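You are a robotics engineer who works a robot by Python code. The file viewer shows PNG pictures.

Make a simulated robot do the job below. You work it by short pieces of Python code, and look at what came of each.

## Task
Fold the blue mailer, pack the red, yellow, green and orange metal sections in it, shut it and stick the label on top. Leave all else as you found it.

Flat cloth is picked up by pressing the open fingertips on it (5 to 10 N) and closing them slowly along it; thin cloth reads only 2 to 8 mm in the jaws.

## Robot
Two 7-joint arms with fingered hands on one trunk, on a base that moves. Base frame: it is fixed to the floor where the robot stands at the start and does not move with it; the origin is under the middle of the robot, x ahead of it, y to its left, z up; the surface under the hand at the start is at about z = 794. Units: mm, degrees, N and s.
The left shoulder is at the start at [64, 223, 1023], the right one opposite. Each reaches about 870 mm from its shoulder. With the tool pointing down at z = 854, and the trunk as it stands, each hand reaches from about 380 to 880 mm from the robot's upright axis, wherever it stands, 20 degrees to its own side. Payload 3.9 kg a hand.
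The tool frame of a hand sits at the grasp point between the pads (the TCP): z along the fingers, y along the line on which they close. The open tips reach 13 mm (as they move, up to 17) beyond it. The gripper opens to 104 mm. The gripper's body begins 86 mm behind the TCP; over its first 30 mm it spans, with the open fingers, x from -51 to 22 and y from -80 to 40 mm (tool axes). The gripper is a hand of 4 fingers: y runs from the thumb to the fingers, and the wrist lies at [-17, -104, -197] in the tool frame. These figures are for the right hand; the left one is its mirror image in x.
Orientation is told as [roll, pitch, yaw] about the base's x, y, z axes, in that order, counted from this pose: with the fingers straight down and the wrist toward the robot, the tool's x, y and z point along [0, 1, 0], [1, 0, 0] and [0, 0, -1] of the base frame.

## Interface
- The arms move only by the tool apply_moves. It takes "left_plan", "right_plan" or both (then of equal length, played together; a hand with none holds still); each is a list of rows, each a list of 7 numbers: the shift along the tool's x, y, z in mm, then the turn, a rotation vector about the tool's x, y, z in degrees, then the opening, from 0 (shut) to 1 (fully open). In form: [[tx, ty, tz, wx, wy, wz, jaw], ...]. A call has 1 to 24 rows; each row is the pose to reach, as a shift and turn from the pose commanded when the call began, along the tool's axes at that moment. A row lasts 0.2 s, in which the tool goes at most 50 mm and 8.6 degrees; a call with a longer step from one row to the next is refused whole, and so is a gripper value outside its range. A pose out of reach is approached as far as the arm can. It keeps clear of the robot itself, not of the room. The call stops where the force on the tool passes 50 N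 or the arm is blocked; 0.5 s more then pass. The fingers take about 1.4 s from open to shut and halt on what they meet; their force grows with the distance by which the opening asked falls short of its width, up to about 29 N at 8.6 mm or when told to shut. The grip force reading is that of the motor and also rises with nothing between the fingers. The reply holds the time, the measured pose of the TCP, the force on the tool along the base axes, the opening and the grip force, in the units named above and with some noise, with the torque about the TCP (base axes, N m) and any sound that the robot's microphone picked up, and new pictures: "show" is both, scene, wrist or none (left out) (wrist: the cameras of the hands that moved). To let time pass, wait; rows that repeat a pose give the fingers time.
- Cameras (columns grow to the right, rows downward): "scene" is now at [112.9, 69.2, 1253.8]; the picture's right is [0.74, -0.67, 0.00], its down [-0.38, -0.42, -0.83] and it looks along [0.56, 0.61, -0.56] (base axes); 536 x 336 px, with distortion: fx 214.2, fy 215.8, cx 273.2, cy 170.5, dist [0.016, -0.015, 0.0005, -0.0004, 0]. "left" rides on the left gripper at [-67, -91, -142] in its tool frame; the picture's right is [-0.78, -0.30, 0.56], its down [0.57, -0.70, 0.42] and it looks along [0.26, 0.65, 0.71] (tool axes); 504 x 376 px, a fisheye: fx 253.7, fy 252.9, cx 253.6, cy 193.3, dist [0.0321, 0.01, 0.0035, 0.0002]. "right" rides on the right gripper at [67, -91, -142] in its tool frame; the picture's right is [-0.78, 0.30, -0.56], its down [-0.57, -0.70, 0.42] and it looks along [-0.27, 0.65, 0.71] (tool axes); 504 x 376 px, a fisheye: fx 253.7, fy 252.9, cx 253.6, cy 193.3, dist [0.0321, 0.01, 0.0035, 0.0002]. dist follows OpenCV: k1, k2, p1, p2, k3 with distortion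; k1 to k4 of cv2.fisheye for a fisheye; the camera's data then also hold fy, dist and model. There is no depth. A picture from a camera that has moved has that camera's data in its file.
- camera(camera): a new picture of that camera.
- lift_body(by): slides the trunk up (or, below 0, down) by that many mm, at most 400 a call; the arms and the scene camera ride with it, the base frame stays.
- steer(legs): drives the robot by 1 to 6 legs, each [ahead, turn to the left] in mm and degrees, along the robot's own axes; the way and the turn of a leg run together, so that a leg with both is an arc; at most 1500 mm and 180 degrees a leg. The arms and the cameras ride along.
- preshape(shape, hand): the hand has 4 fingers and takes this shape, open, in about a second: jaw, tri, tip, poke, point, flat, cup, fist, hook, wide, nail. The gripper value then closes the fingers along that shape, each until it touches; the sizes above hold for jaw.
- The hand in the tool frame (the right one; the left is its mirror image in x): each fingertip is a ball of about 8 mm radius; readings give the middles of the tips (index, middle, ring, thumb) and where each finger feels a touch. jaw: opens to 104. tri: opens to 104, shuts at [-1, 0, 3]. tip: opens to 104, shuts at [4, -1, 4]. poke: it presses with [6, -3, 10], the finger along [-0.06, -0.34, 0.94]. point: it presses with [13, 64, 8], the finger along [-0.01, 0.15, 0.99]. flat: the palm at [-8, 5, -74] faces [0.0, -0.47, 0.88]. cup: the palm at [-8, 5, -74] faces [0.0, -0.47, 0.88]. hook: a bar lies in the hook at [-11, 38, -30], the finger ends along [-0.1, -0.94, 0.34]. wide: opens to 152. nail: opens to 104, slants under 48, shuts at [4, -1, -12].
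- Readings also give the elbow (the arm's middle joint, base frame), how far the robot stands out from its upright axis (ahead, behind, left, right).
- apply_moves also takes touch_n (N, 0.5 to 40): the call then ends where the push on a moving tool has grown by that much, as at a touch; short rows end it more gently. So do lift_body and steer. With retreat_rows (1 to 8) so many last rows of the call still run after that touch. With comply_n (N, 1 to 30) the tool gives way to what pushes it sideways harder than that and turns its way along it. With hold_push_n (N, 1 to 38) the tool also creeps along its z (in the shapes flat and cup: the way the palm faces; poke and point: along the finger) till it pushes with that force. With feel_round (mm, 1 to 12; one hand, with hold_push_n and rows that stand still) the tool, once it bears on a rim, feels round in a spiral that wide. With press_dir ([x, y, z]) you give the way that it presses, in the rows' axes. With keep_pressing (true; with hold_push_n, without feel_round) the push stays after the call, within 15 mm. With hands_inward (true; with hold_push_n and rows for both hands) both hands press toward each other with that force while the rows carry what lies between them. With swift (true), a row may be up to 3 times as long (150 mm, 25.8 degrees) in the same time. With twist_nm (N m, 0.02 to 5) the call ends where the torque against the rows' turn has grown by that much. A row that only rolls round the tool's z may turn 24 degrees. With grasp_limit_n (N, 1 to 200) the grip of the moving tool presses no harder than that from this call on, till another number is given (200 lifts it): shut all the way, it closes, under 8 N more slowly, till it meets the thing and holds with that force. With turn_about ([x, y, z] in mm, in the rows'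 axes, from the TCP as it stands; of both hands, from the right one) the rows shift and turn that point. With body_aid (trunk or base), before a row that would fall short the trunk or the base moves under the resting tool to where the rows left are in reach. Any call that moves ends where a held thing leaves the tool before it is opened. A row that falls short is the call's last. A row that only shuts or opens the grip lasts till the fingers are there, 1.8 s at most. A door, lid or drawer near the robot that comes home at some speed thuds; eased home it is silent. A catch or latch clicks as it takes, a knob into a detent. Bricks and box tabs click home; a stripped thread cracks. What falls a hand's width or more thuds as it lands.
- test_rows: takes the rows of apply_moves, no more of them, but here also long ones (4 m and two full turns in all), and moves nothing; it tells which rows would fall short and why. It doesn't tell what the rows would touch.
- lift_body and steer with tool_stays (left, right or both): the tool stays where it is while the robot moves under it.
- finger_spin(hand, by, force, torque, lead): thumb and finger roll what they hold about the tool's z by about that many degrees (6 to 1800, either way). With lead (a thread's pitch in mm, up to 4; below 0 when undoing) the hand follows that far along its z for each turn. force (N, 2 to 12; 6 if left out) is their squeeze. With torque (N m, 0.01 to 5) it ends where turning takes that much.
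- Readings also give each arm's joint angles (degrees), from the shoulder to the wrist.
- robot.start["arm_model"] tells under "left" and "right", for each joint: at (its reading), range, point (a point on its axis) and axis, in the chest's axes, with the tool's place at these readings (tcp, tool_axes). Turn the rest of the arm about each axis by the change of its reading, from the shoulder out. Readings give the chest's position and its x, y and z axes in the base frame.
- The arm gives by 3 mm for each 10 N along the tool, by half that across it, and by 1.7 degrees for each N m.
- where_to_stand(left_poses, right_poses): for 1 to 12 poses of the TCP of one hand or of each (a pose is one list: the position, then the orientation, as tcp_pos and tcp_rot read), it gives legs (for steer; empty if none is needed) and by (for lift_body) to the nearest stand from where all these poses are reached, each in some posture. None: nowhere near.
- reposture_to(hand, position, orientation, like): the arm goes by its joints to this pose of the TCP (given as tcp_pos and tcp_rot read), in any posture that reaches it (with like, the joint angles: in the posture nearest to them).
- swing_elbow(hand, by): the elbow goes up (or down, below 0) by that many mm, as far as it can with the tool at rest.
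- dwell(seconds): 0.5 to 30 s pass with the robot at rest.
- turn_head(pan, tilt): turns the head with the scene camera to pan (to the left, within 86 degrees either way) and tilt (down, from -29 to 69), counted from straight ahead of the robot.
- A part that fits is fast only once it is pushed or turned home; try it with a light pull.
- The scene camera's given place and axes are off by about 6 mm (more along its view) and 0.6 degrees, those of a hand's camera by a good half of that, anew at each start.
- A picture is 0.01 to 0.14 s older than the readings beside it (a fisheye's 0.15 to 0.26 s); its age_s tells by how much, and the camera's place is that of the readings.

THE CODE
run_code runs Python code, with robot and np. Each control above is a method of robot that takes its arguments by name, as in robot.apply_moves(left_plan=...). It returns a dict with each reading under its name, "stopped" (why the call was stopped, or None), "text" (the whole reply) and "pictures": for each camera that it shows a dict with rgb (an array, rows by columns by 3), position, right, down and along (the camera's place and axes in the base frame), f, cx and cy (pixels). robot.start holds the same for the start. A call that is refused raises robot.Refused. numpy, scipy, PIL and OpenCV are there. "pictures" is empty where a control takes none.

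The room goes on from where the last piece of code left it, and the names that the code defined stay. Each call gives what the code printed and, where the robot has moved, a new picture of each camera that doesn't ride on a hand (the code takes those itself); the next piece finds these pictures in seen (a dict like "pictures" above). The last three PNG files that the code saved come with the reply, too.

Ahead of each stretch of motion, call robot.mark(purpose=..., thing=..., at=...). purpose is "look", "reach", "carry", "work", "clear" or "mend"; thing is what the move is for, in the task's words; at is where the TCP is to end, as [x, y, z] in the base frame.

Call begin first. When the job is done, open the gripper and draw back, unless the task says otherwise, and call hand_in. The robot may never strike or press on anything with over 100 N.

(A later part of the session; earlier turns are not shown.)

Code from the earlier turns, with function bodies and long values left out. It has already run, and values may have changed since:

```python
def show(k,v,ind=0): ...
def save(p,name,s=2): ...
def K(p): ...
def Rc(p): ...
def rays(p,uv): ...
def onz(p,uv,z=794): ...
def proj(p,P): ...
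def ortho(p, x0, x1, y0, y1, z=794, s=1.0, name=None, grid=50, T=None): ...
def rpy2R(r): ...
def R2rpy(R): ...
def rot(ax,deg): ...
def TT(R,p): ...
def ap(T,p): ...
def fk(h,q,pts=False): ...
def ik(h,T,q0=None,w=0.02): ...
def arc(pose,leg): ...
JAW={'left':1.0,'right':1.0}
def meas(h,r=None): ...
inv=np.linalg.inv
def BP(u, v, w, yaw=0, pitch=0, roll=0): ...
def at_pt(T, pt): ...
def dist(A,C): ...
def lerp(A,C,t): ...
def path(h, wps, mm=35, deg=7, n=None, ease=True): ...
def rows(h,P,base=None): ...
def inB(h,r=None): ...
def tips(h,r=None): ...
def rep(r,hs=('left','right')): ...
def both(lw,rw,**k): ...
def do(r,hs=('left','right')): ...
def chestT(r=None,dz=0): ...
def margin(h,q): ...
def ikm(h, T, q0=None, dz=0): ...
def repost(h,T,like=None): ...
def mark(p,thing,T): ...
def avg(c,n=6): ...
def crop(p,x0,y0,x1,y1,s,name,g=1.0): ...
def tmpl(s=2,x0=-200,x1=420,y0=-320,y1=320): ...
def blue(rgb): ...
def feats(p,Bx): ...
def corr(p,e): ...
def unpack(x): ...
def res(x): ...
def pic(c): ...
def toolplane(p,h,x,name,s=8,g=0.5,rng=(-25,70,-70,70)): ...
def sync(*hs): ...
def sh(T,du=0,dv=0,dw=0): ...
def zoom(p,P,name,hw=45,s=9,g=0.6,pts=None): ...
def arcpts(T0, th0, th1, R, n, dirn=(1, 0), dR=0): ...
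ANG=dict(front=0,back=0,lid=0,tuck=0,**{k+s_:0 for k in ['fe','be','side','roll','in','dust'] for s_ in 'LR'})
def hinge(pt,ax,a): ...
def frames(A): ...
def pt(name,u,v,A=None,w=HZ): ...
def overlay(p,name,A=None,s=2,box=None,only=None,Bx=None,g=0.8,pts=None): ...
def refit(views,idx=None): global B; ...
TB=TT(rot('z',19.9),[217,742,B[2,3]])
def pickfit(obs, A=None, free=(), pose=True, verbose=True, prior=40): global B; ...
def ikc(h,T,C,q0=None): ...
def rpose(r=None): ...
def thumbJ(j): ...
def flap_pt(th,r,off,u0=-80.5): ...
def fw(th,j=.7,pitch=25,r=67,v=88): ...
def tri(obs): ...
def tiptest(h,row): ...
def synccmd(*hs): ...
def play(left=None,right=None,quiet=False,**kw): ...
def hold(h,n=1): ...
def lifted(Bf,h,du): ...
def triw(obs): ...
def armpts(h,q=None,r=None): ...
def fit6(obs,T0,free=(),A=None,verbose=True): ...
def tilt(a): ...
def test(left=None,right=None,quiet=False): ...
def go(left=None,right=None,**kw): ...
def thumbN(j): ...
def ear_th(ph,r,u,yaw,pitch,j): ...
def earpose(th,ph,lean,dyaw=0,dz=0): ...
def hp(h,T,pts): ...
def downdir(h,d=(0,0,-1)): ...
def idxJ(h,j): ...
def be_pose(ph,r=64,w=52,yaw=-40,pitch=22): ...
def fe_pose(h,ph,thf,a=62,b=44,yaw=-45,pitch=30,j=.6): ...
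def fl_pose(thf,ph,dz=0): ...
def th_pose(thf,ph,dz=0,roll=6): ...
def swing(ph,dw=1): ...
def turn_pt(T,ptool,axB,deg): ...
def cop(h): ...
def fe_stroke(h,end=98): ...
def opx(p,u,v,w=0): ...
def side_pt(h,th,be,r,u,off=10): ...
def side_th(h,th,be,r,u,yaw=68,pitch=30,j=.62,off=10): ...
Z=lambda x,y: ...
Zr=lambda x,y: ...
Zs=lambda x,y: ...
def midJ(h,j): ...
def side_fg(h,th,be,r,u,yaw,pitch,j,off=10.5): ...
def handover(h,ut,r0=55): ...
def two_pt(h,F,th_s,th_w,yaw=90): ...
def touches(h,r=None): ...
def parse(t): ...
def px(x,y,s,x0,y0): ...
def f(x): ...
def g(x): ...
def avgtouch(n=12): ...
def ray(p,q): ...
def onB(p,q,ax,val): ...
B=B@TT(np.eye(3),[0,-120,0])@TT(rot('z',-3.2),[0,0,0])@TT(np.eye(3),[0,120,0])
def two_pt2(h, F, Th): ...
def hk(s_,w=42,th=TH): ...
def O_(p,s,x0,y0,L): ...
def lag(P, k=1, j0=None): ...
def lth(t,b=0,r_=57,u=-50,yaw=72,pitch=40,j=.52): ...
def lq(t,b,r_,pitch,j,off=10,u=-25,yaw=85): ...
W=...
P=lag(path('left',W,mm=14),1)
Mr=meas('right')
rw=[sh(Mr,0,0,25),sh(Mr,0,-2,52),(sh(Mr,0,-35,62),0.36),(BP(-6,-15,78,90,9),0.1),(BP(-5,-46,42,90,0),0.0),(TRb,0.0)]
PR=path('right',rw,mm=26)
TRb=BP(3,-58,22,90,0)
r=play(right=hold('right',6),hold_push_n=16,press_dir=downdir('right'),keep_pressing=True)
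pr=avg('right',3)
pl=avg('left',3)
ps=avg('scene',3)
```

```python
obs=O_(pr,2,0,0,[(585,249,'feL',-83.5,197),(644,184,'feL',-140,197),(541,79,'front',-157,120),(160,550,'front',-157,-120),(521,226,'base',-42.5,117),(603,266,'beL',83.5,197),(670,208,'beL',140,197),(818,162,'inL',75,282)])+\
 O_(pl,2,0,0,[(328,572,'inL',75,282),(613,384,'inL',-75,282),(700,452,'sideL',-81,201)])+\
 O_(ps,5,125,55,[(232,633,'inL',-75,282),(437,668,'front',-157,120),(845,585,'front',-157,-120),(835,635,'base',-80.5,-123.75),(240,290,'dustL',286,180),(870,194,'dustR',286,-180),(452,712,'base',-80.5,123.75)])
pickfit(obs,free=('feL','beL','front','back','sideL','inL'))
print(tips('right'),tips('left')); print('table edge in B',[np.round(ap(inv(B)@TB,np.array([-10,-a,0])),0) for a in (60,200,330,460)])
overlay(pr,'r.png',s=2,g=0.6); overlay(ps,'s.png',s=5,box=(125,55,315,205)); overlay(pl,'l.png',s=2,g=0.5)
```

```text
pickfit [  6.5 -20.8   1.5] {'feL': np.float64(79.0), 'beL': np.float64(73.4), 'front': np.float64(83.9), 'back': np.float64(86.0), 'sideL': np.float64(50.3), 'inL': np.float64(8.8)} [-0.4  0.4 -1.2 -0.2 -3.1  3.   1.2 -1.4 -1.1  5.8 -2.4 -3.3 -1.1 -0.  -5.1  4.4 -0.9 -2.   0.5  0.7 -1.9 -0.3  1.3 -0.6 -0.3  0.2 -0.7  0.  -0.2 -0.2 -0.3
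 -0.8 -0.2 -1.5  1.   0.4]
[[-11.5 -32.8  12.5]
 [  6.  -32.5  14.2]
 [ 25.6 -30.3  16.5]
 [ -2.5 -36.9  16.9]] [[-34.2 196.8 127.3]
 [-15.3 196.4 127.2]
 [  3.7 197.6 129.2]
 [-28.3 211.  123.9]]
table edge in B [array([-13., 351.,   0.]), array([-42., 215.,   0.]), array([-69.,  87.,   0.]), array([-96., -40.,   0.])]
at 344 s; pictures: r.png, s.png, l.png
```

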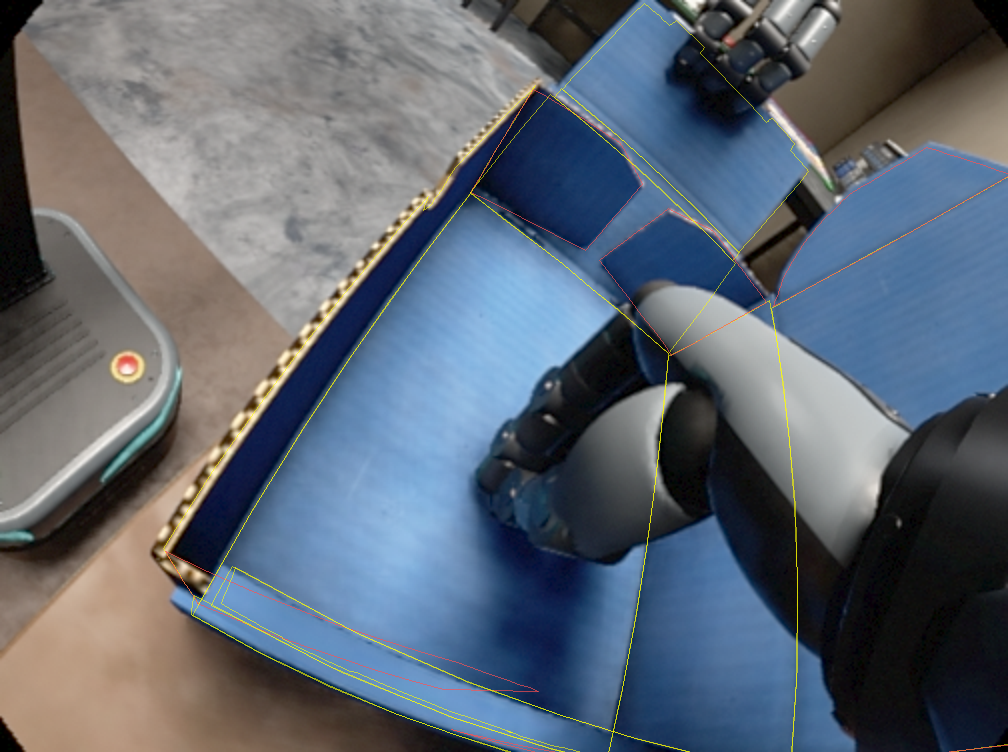

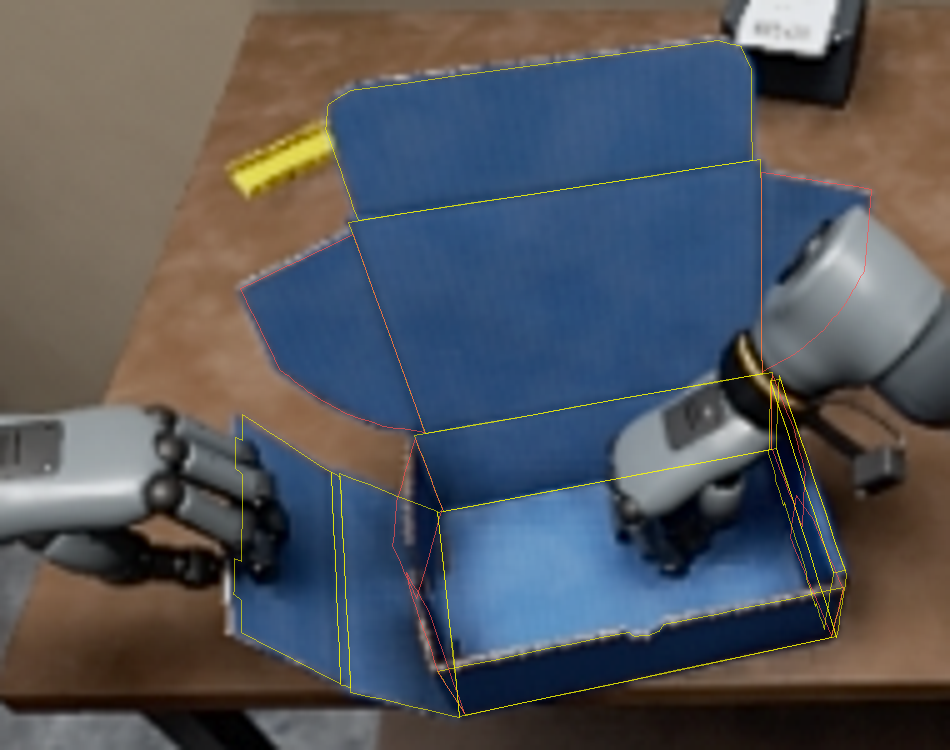

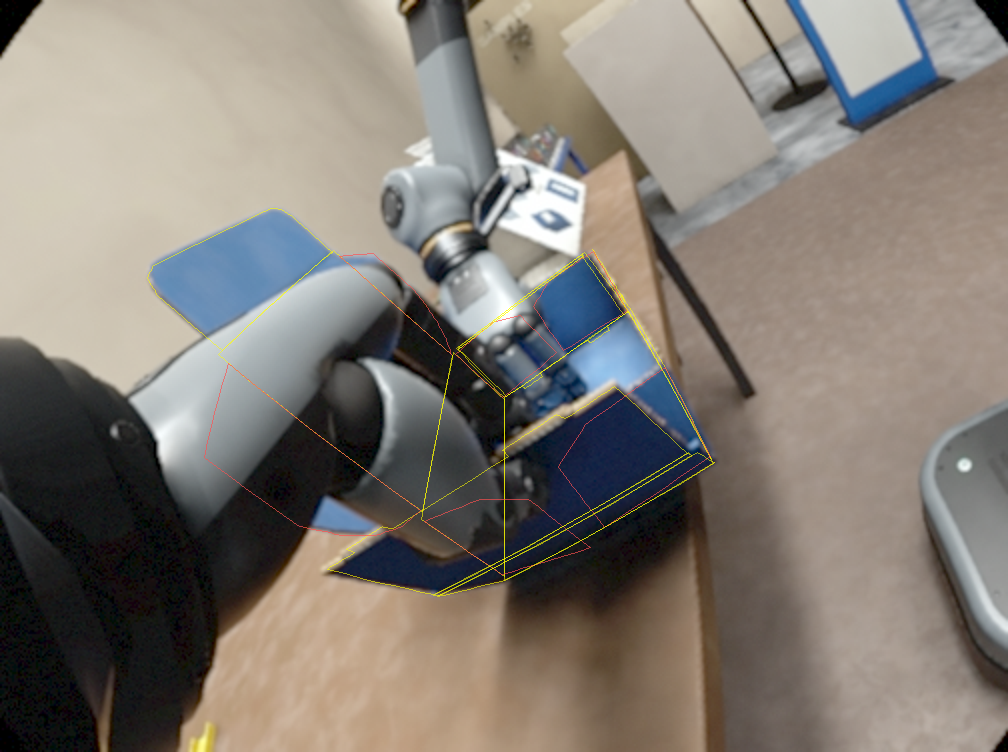

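```python
Ml=meas('left'); JAW['left']=0.05
W=[lq(49,16,59,27,.2,off=9.5,u=-29),lq(55,16,59,29,.4,u=-31),lq(64,16,59,30,.55,u=-35,yaw=82),lq(75,16,59,30,.6,u=-40,yaw=78),lq(86,16,59,30,.6,u=-45,yaw=74),lq(90,22,59,30,.6,u=-46,yaw=73)]
mark('work','blue mailer: left side wall',W[-1][0])
P=lag(path('left',W,mm=12),1); print(len(P)); r=go(left=P,grasp_limit_n=200); rep(r,('right',)); print(tips('left'),touches('left'),tips('right'),touches('right'))
ANG.update(sideL=90,rollL=11,inL=11,feL=90,beL=90)
pr=avg('right',3); pl=avg('left',3); ps=avg('scene',3)
overlay(pr,'r.png',s=2,g=0.6); overlay(pl,'l.png',s=2,g=0.5); overlay(ps,'s.png',s=5,box=(125,55,315,205))
```

```text
15
t 347.3 stopped: None
  > left_touch: [-, -, -, [-2.8, -36.6, 7.2]]
  > right_still pressing with: 16
  > left joints allow a turn about the tool's z of: [190.0, 0.0]
  left B [-38.   77.8 167.1] [  0.  -30.1 -73.2] F [-0.1  2.7 -0.7] M [ 5.  5. -3.] w 61.2 gf 0.0 err [1.8 0.2] q [  2  82 -21 135 106 -19 -38]
t 347.3 stopped: None
  > left_touch: [-, -, -, [-2.8, -36.6, 7.2]]
  > right_still pressing with: 16
  > left joints allow a turn about the tool's z of: [190.0, 0.0]
  right B [ -4.6 -34.2  16.3] [ 0.3 -0.4 88.6] F [-2.6  0.1 14.7] M [ 7. 23.  1.] w 0.1 gf 28.5 err [6.8 0.5] q [  96   25 -139   79   23   31   57]
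[[-37.3  41.2 183.2]
 [-17.4  46.9 183.2]
 [  3.8  55.  187.1]
 [-48.1 110.5 144. ]] [(3, array([-48.8, 103.8, 142.5]))] [[-11.6 -32.2  11.5]
 [  5.9 -31.8  13.2]
 [ 25.5 -29.6  15.5]
 [ -2.6 -36.2  15.9]] []
at 347 s; pictures: scene, r.png, l.png, s.png
```

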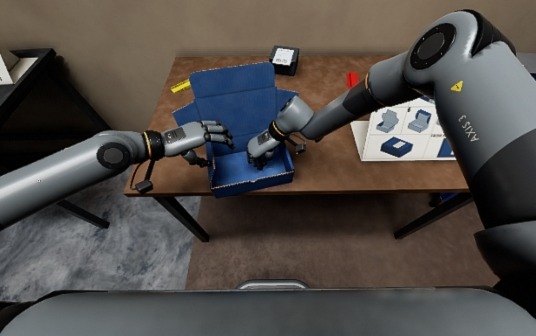

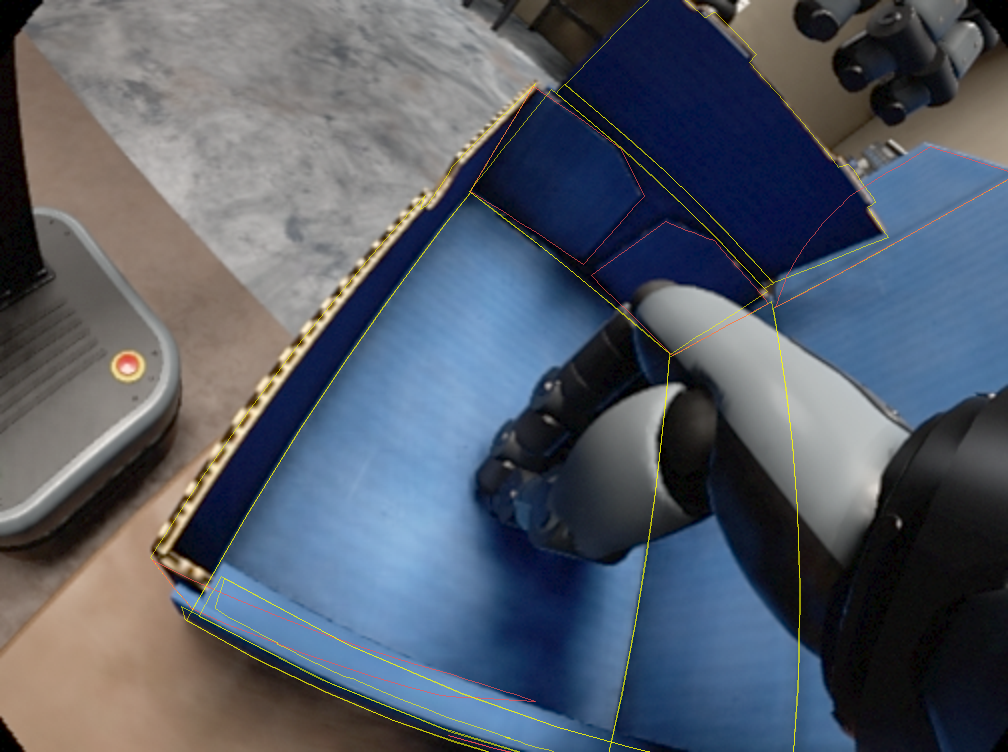

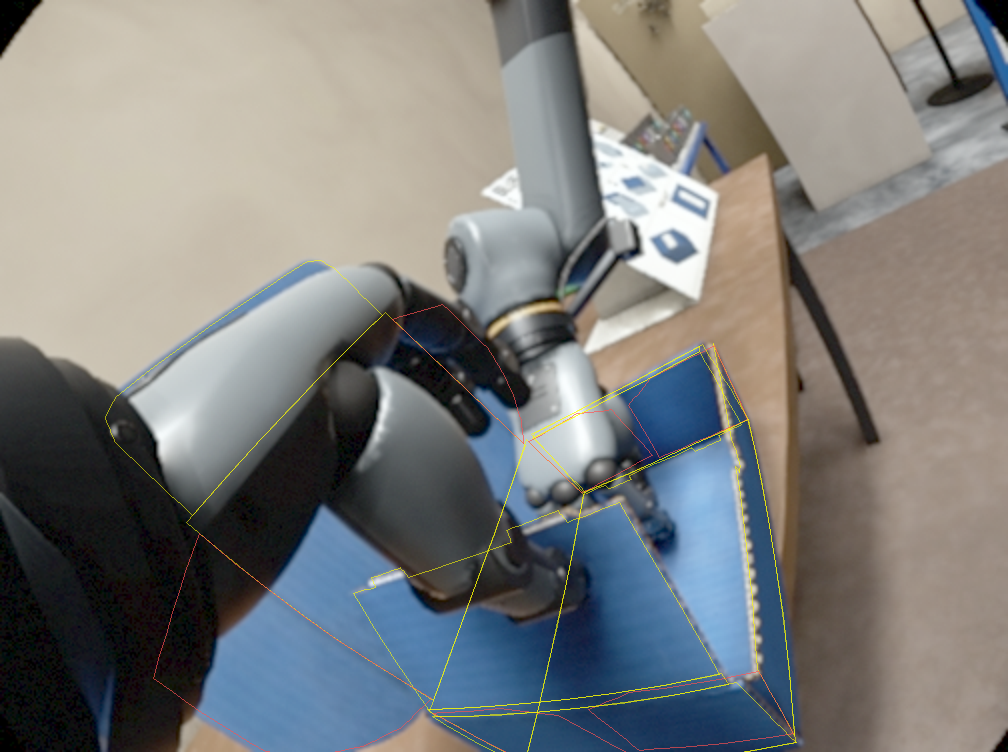

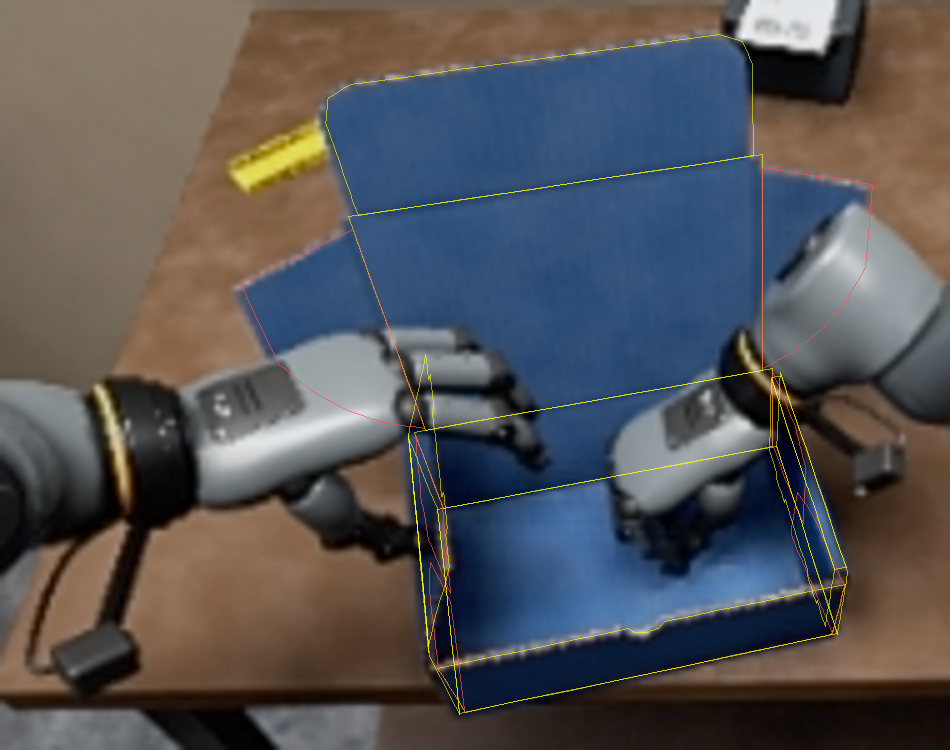

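```python
W=[side_th('left',90,b,r_,-47,yaw=73,pitch=p,j=j_) for b,r_,p,j_ in [(35,58,30,.58),(50,55,28,.54)]]+handover('left',-47)
P=path('left',W,mm=11,deg=6); print(len(P)); ok=test(left=P)
```

```text
22
test 22 ['every row is in reach']
at 347 s; pictures: scene
```

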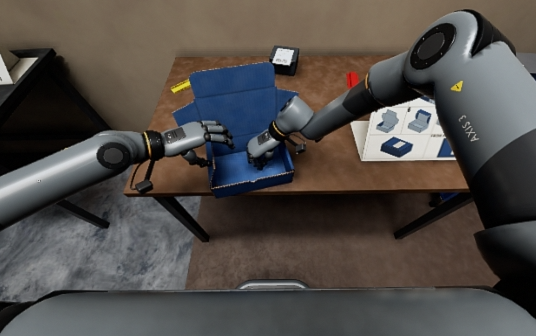

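```python
mark('work','blue mailer: left inner wall',W[-1][0])
r=go(left=P); rep(r,('right',)); print(tips('left'),touches('left'),touches('right'))
ANG.update(sideL=90,rollL=48,inL=48)
pr=avg('right',3); pl=avg('left',3); ps=avg('scene',3)
overlay(pr,'r.png',s=2,g=0.6); overlay(pl,'l.png',s=2,g=0.5); overlay(ps,'s.png',s=5,box=(125,55,315,205))
```

```text
t 352.2 stopped: None
  > left_touch: [-, -, -, [-0.2, -59.9, 5.2]]
  > right_still pressing with: 16
  > left joints allow a turn about the tool's z of: [170.0, -20.0]
  left B [-43.  107.2  86.6] [  0.5 -13.8 -89.7] F [-2.7 12.2 19.4] M [135.   4.  11.] w 83.1 gf 10.3 err [11.7  2.3] q [ 17  76 -37 123 106 -41 -52]
t 352.2 stopped: None
  > left_touch: [-, -, -, [-0.2, -59.9, 5.2]]
  > right_still pressing with: 16
  > left joints allow a turn about the tool's z of: [170.0, -20.0]
  right B [ -4.7 -33.9  16.3] [-0.1 -0.3 88.6] F [ 0.  -0.4 14.7] M [ 6. 15.  2.] w 0.1 gf 28.5 err [6.9 0.3] q [  96   25 -139   78   23   31   57]
[[-52.8  64.9  91.5]
 [-32.4  62.7  92.4]
 [ -8.1  59.4  97.3]
 [-43.3 166.3  71.6]] [(3, array([-43.5, 164.1,  67.2]))] []
at 352 s; pictures: scene, r.png, l.png, s.png
```

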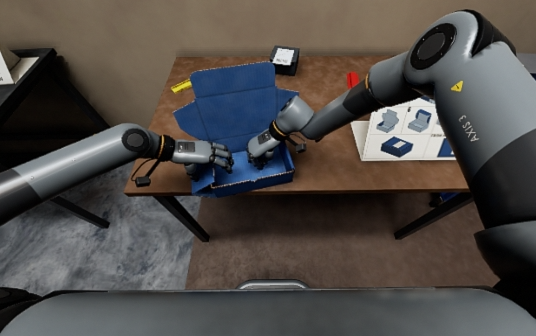

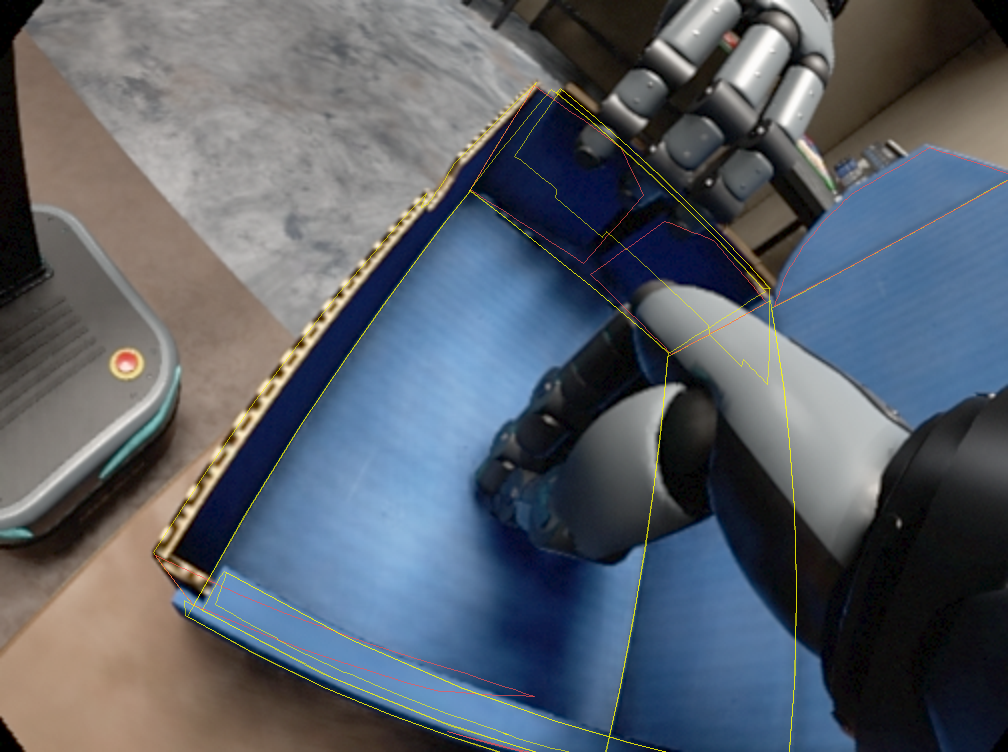

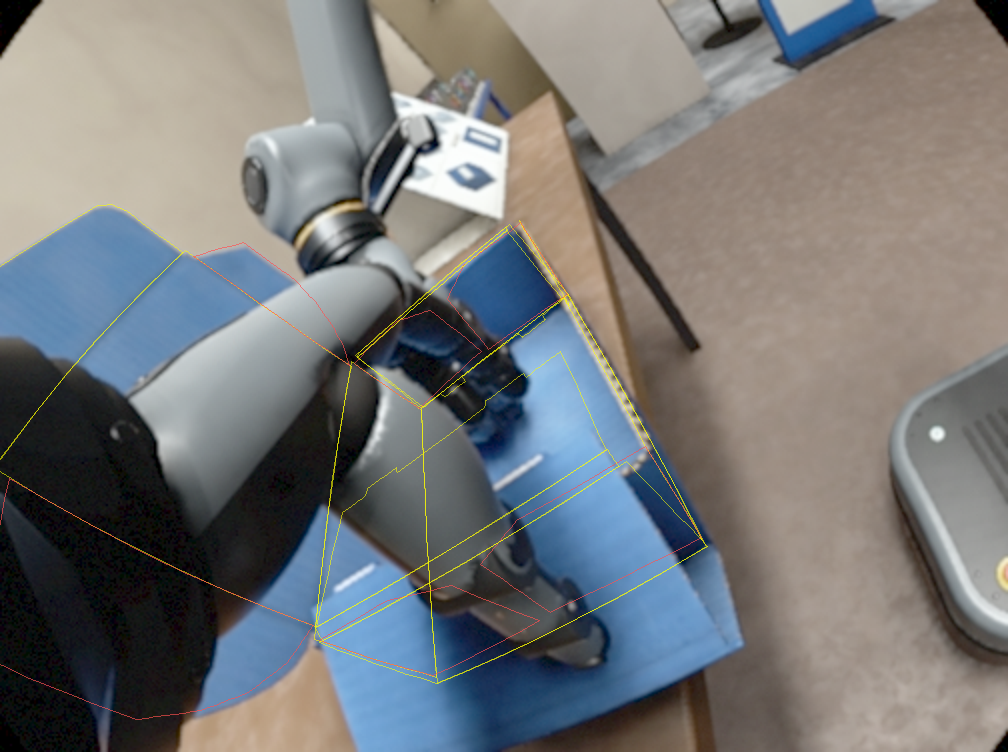

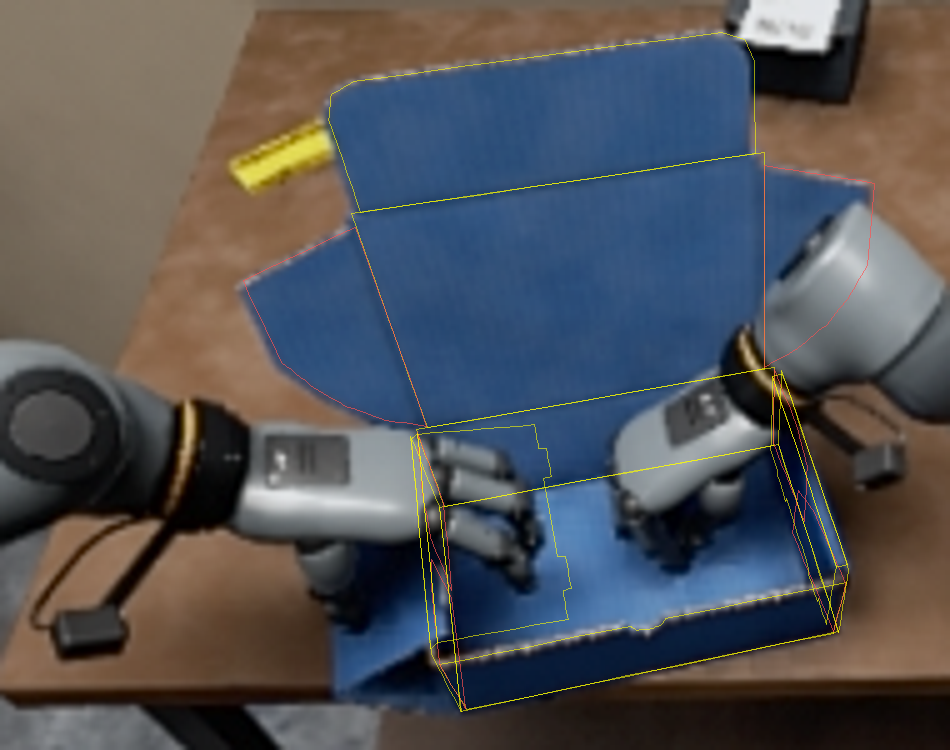

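```python
Ml=meas('left')
r=go(left=path('left',[(sh(Ml,0,1,0),JAW['left'])],n=2,ease=False)); print(tips('left'),touches('left'))
pr=avg('right',4); pl=avg('left',4); ps=avg('scene',3)
crop(pl,140,190,400,376,4,'l.png',0.6); crop(pr,250,20,410,170,6,'r.png',0.45); crop(ps,180,130,240,205,12,'s.png',0.6)
```

```text
t 353.1 stopped: None
  > left_touch: [-, -, -, [-2.4, -55.1, 11.2]]
  > right_still pressing with: 16
  > left joints allow a turn about the tool's z of: [170.0, -20.0]
  left B [-42.9 111.8  90.3] [  0.9 -12.9 -89.8] F [-1.3  7.5  9. ] M [59.  7.  5.] w 79.8 gf 0.0 err [5.2 1. ] q [ 17  78 -36 124 106 -41 -50]
[[-53.4  64.4  96.6]
 [-32.   63.8  97.5]
 [ -8.   63.9 100.5]
 [-43.5 159.8  75.6]] [(3, array([-45.3, 163. ,  67. ]))]
at 353 s; pictures: scene, l.png, r.png, s.png
```

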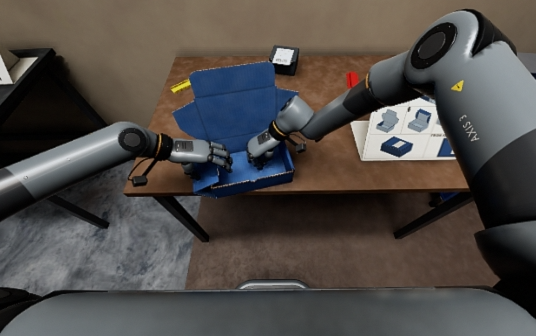

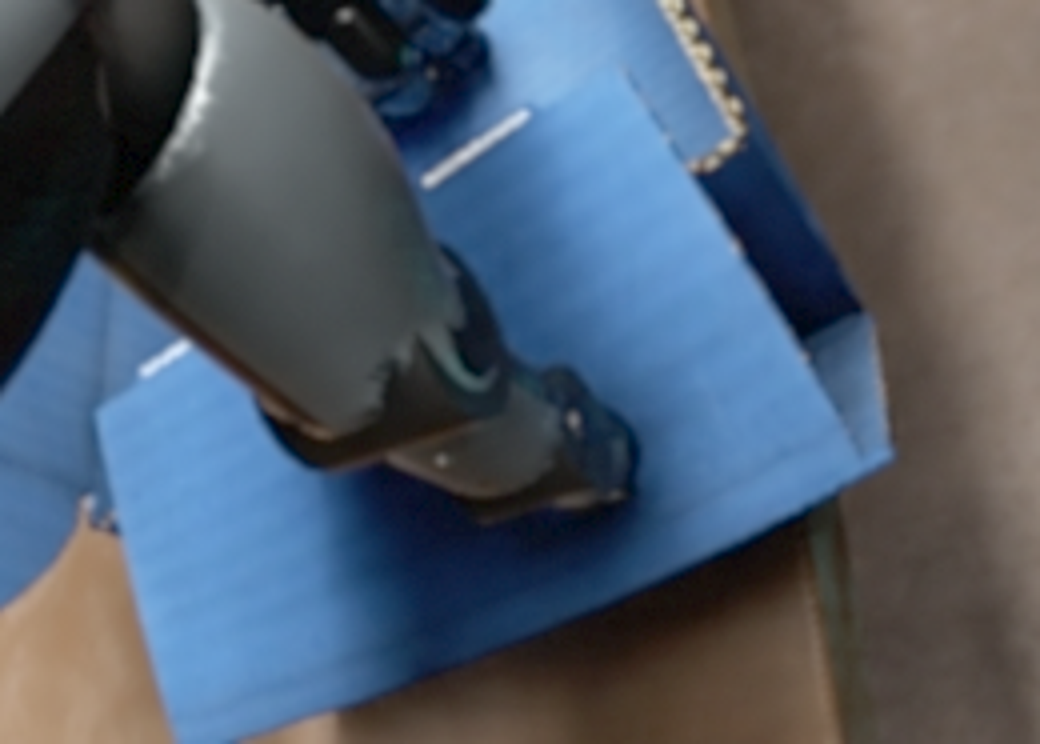

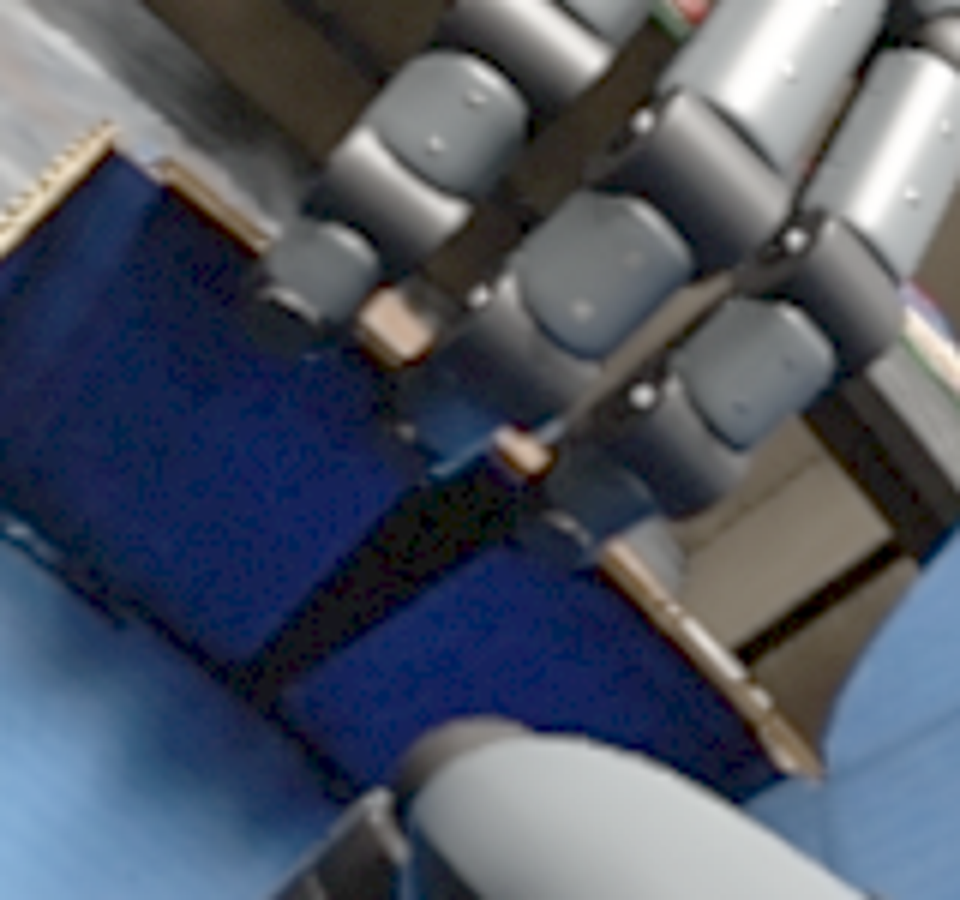

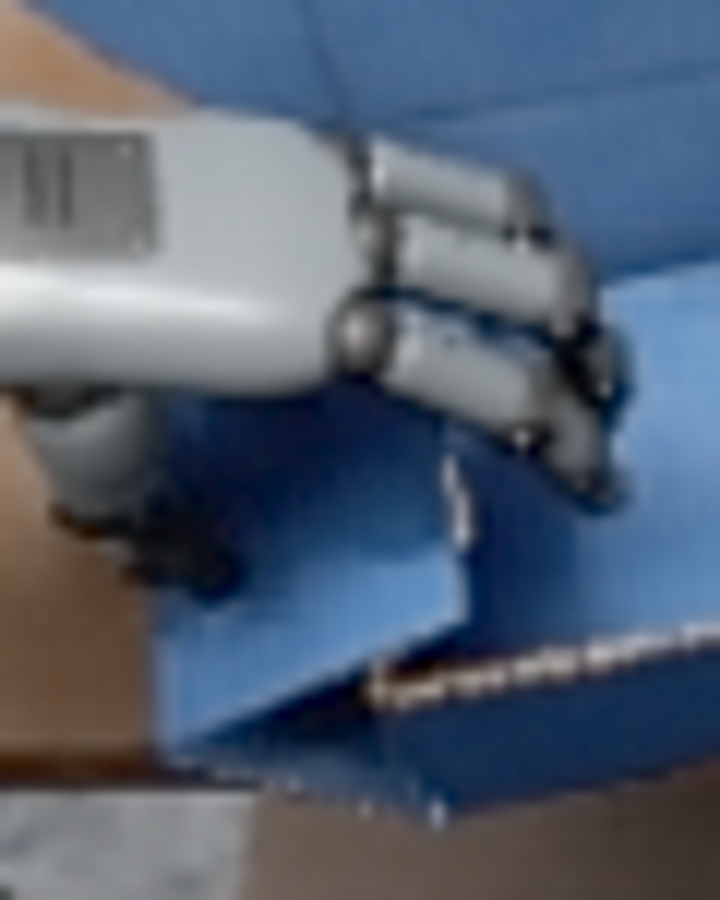

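```python
obs=O_(pl,4,140,190,[(622,63,'inL',-75,282),(97,412,'inL',75,282),(477,149,'inL',-42.5,285.5),(892,457,'sideL',-81,201),(868,312,'base',-80.5,123.75),(743,135,'front',-157,120)])+\
 O_(pr,6,250,20,[(165,165,'inL',-75,282),(815,772,'inL',75,282),(235,660,'feL',-83.5,197),(285,695,'beL',83.5,197)])+O_(ps,12,180,130,[(462,625,'inL',-75,282),(160,760,'sideL',-81,201),(440,822,'base',-80.5,123.75),(378,692,'front',-157,120)])
ANG.update(sideL=45,rollL=55,inL=55)
pickfit(obs,free=('sideL','rollL','inL','front','feL','beL'))
for n,v in [('sideL',201),('inL',208),('inL',268),('inL',282),('inL',287)]: print(n,v,np.round(pt(n,-40,v,ANG),1))
print(tips('left'),touches('left'))
overlay(pl,'l.png',s=4,box=(140,190,400,376),g=0.6,only=['sideL','rollL','inL','front','feL','beL'])
```

```text
pickfit [-2.1  1.9  0.2] {'sideL': np.float64(47.8), 'rollL': np.float64(111.7), 'inL': np.float64(0.9), 'front': np.float64(85.1), 'feL': np.float64(90.2), 'beL': np.float64(90.2)} [ 0.   0.9  0.7  0.7 -0.3 -0.2 -2.  -0.3 -1.   2.5 -1.  -1.7 -0.1 -1.  -1.  -0.6 -0.6 -0.2 -4.6 -1.3 -0.7 -0.6  0.   0.1 -0.7 -0.7  0.   0.5]
sideL 201 [-40.  175.6  58.8]
inL 208 [-40.  169.   61.2]
inL 268 [-40.  112.5  81.3]
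inL 282 [-40.   99.3  85.9]
inL 287 [-40.   94.6  87.6]
[[-51.   62.7  96.6]
 [-29.6  62.   97.5]
 [ -5.7  62.  100.5]
 [-40.7 158.1  75.6]] [(3, array([-42.5, 161.2,  67. ]))]
at 353 s; pictures: l.png
```

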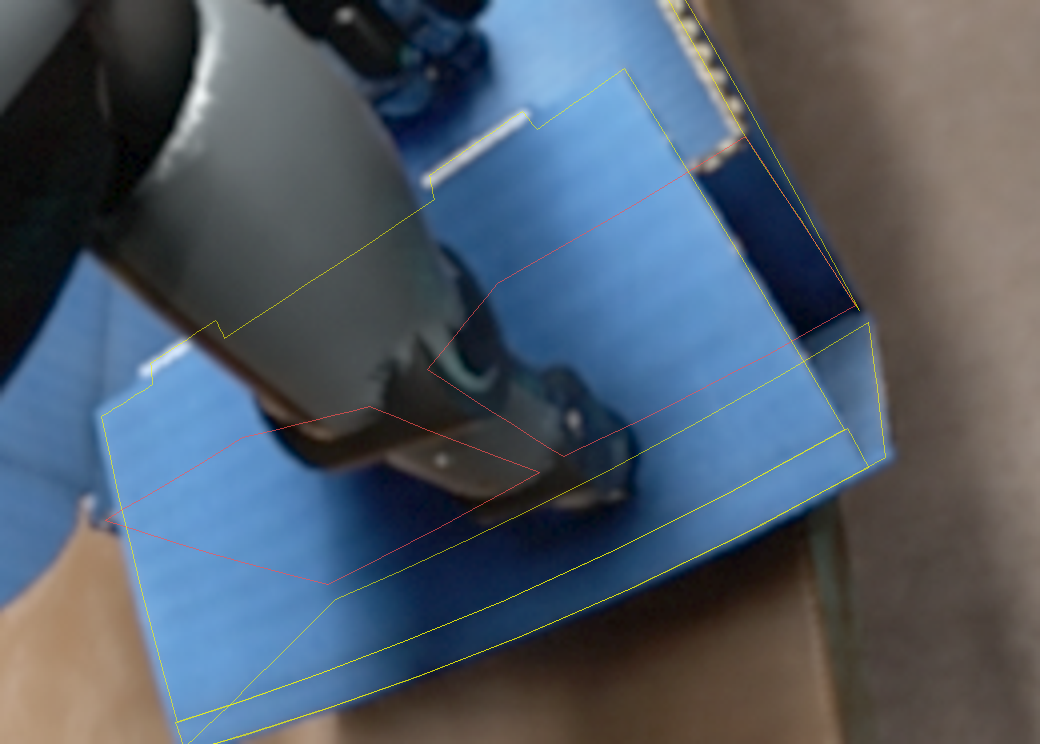

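```python
def tp(fs,fw,ts,tw,u=-29.5): return two_pt('left',(u,fs,fw),ts,tw)[0]
W=[tp(72,101,158,76),tp(92,101,158,76),tp(108,95,158,76),tp(109,91.5,159,79)]
P=path('left',W,mm=7,deg=4); print(len(P))
r=go(left=P+[P[-1]]); print(tips('left'),touches('left'))
pr=avg('right',3); pl=avg('left',3)
overlay(pl,'l.png',s=2,g=0.6,only=['sideL','rollL','inL','front']); overlay(pr,'r.png',s=5,box=(250,10,420,170),g=0.5,only=['sideL','rollL','inL','front'])
```

```text
7
t 355.2 stopped: None
  > left_touch: [[-13.7, 28.1, 13.2], -, -, [-4.1, -29.7, 12.0]]
  > right_still pressing with: 16
  > left joints allow a turn about the tool's z of: [160.0, -20.0]
  left B [-42.4 134.4  92.1] [  0.1 -15.4 -89.9] F [ 0.7 -0.7  6.6] M [-4.  6. -5.] w 36.8 gf 0.1 err [3.9 0.3] q [ 12  80 -31 122 116 -42 -60]
[[-51.4 107.5  94.9]
 [-31.3 107.9  95.6]
 [ -9.4 109.4  98.1]
 [-43.4 158.9  82.5]] [(0, array([-56. , 103.8,  86.8])), (3, array([-46.5, 159.9,  72.6]))]
at 355 s; pictures: scene, l.png, r.png
```

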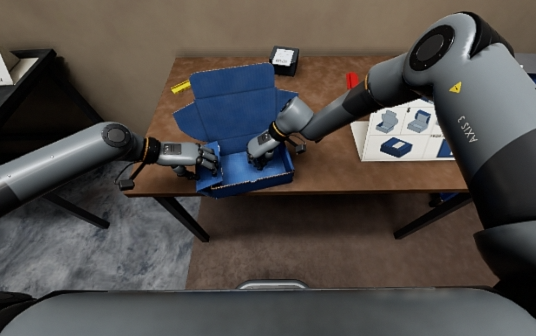

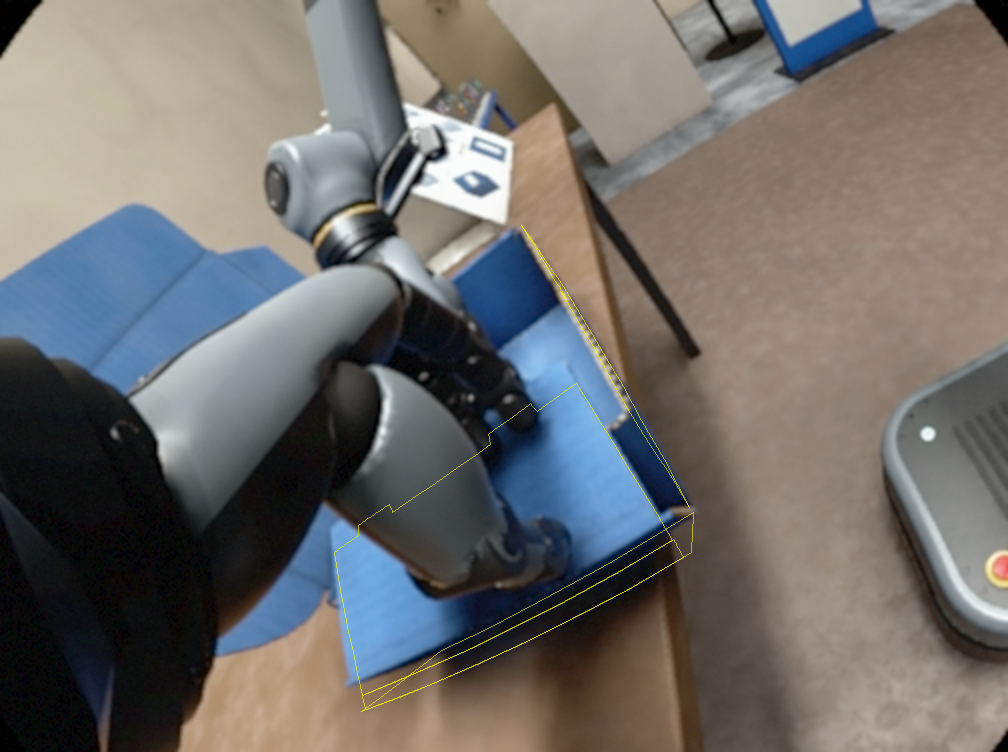

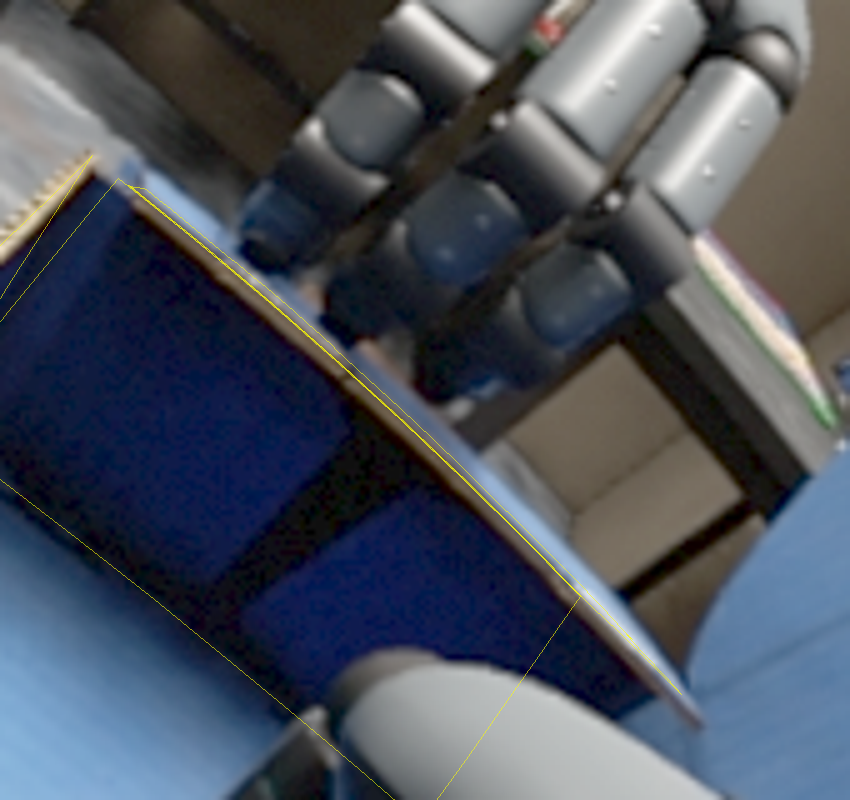

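```python
W=[tp(108,93,162,85),tp(107,93,174,83),tp(106,93,184,70),tp(105,93,180,55),tp(101,92,167,48),tp(96,91.5,162.4,48.5),tp(81,91,151.8,55.5),tp(68,91,142,59.5),tp(58,90,135,60)]
P=path('left',W,mm=8,deg=4.5); print(len(P))
r=go(left=P); rep(r,('right',)); print(tips('left'),touches('left'))
ANG.update(sideL=90,rollL=88,inL=1)
pr=avg('right',3); pl=avg('left',3)
overlay(pl,'l.png',s=2,g=0.6,only=['sideL','rollL','inL','front']); overlay(pr,'r.png',s=5,box=(230,10,420,200),g=0.5,only=['sideL','rollL','inL','front'])
```

```text
15
t 359.5 stopped: None
  > left_touch: [-, [12.0, 42.4, 12.7], -, [0.3, -35.0, 4.9]]
  > right_still pressing with: 16
  > left joints allow a turn about the tool's z of: [160.0, -20.0]
  left B [-40.3  97.8  77.2] [ -0.1 -22.1 -90.1] F [-0.6  0.4  1. ] M [2. 1. 4.] w 65.4 gf 0.1 err [1.3 0.2] q [ 14  74 -35 118 120 -39 -66]
t 359.5 stopped: None
  > left_touch: [-, [12.0, 42.4, 12.7], -, [0.3, -35.0, 4.9]]
  > right_still pressing with: 16
  > left joints allow a turn about the tool's z of: [160.0, -20.0]
  right B [ -2.5 -36.2  16.3] [ 0.3 -0.5 88.3] F [-1.   0.8 16.1] M [ 7. 20. -1.] w 0.1 gf 28.7 err [6.7 0.6] q [  96   25 -139   78   23   31   57]
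[[-50.   59.6  87.9]
 [-29.8  56.5  89.1]
 [ -7.5  59.4  92.7]
 [-40.  134.9  58.2]] [(1, array([-28.4,  53.7,  81.3])), (3, array([-40. , 128.3,  59.5]))]
at 359 s; pictures: scene, l.png, r.png
```

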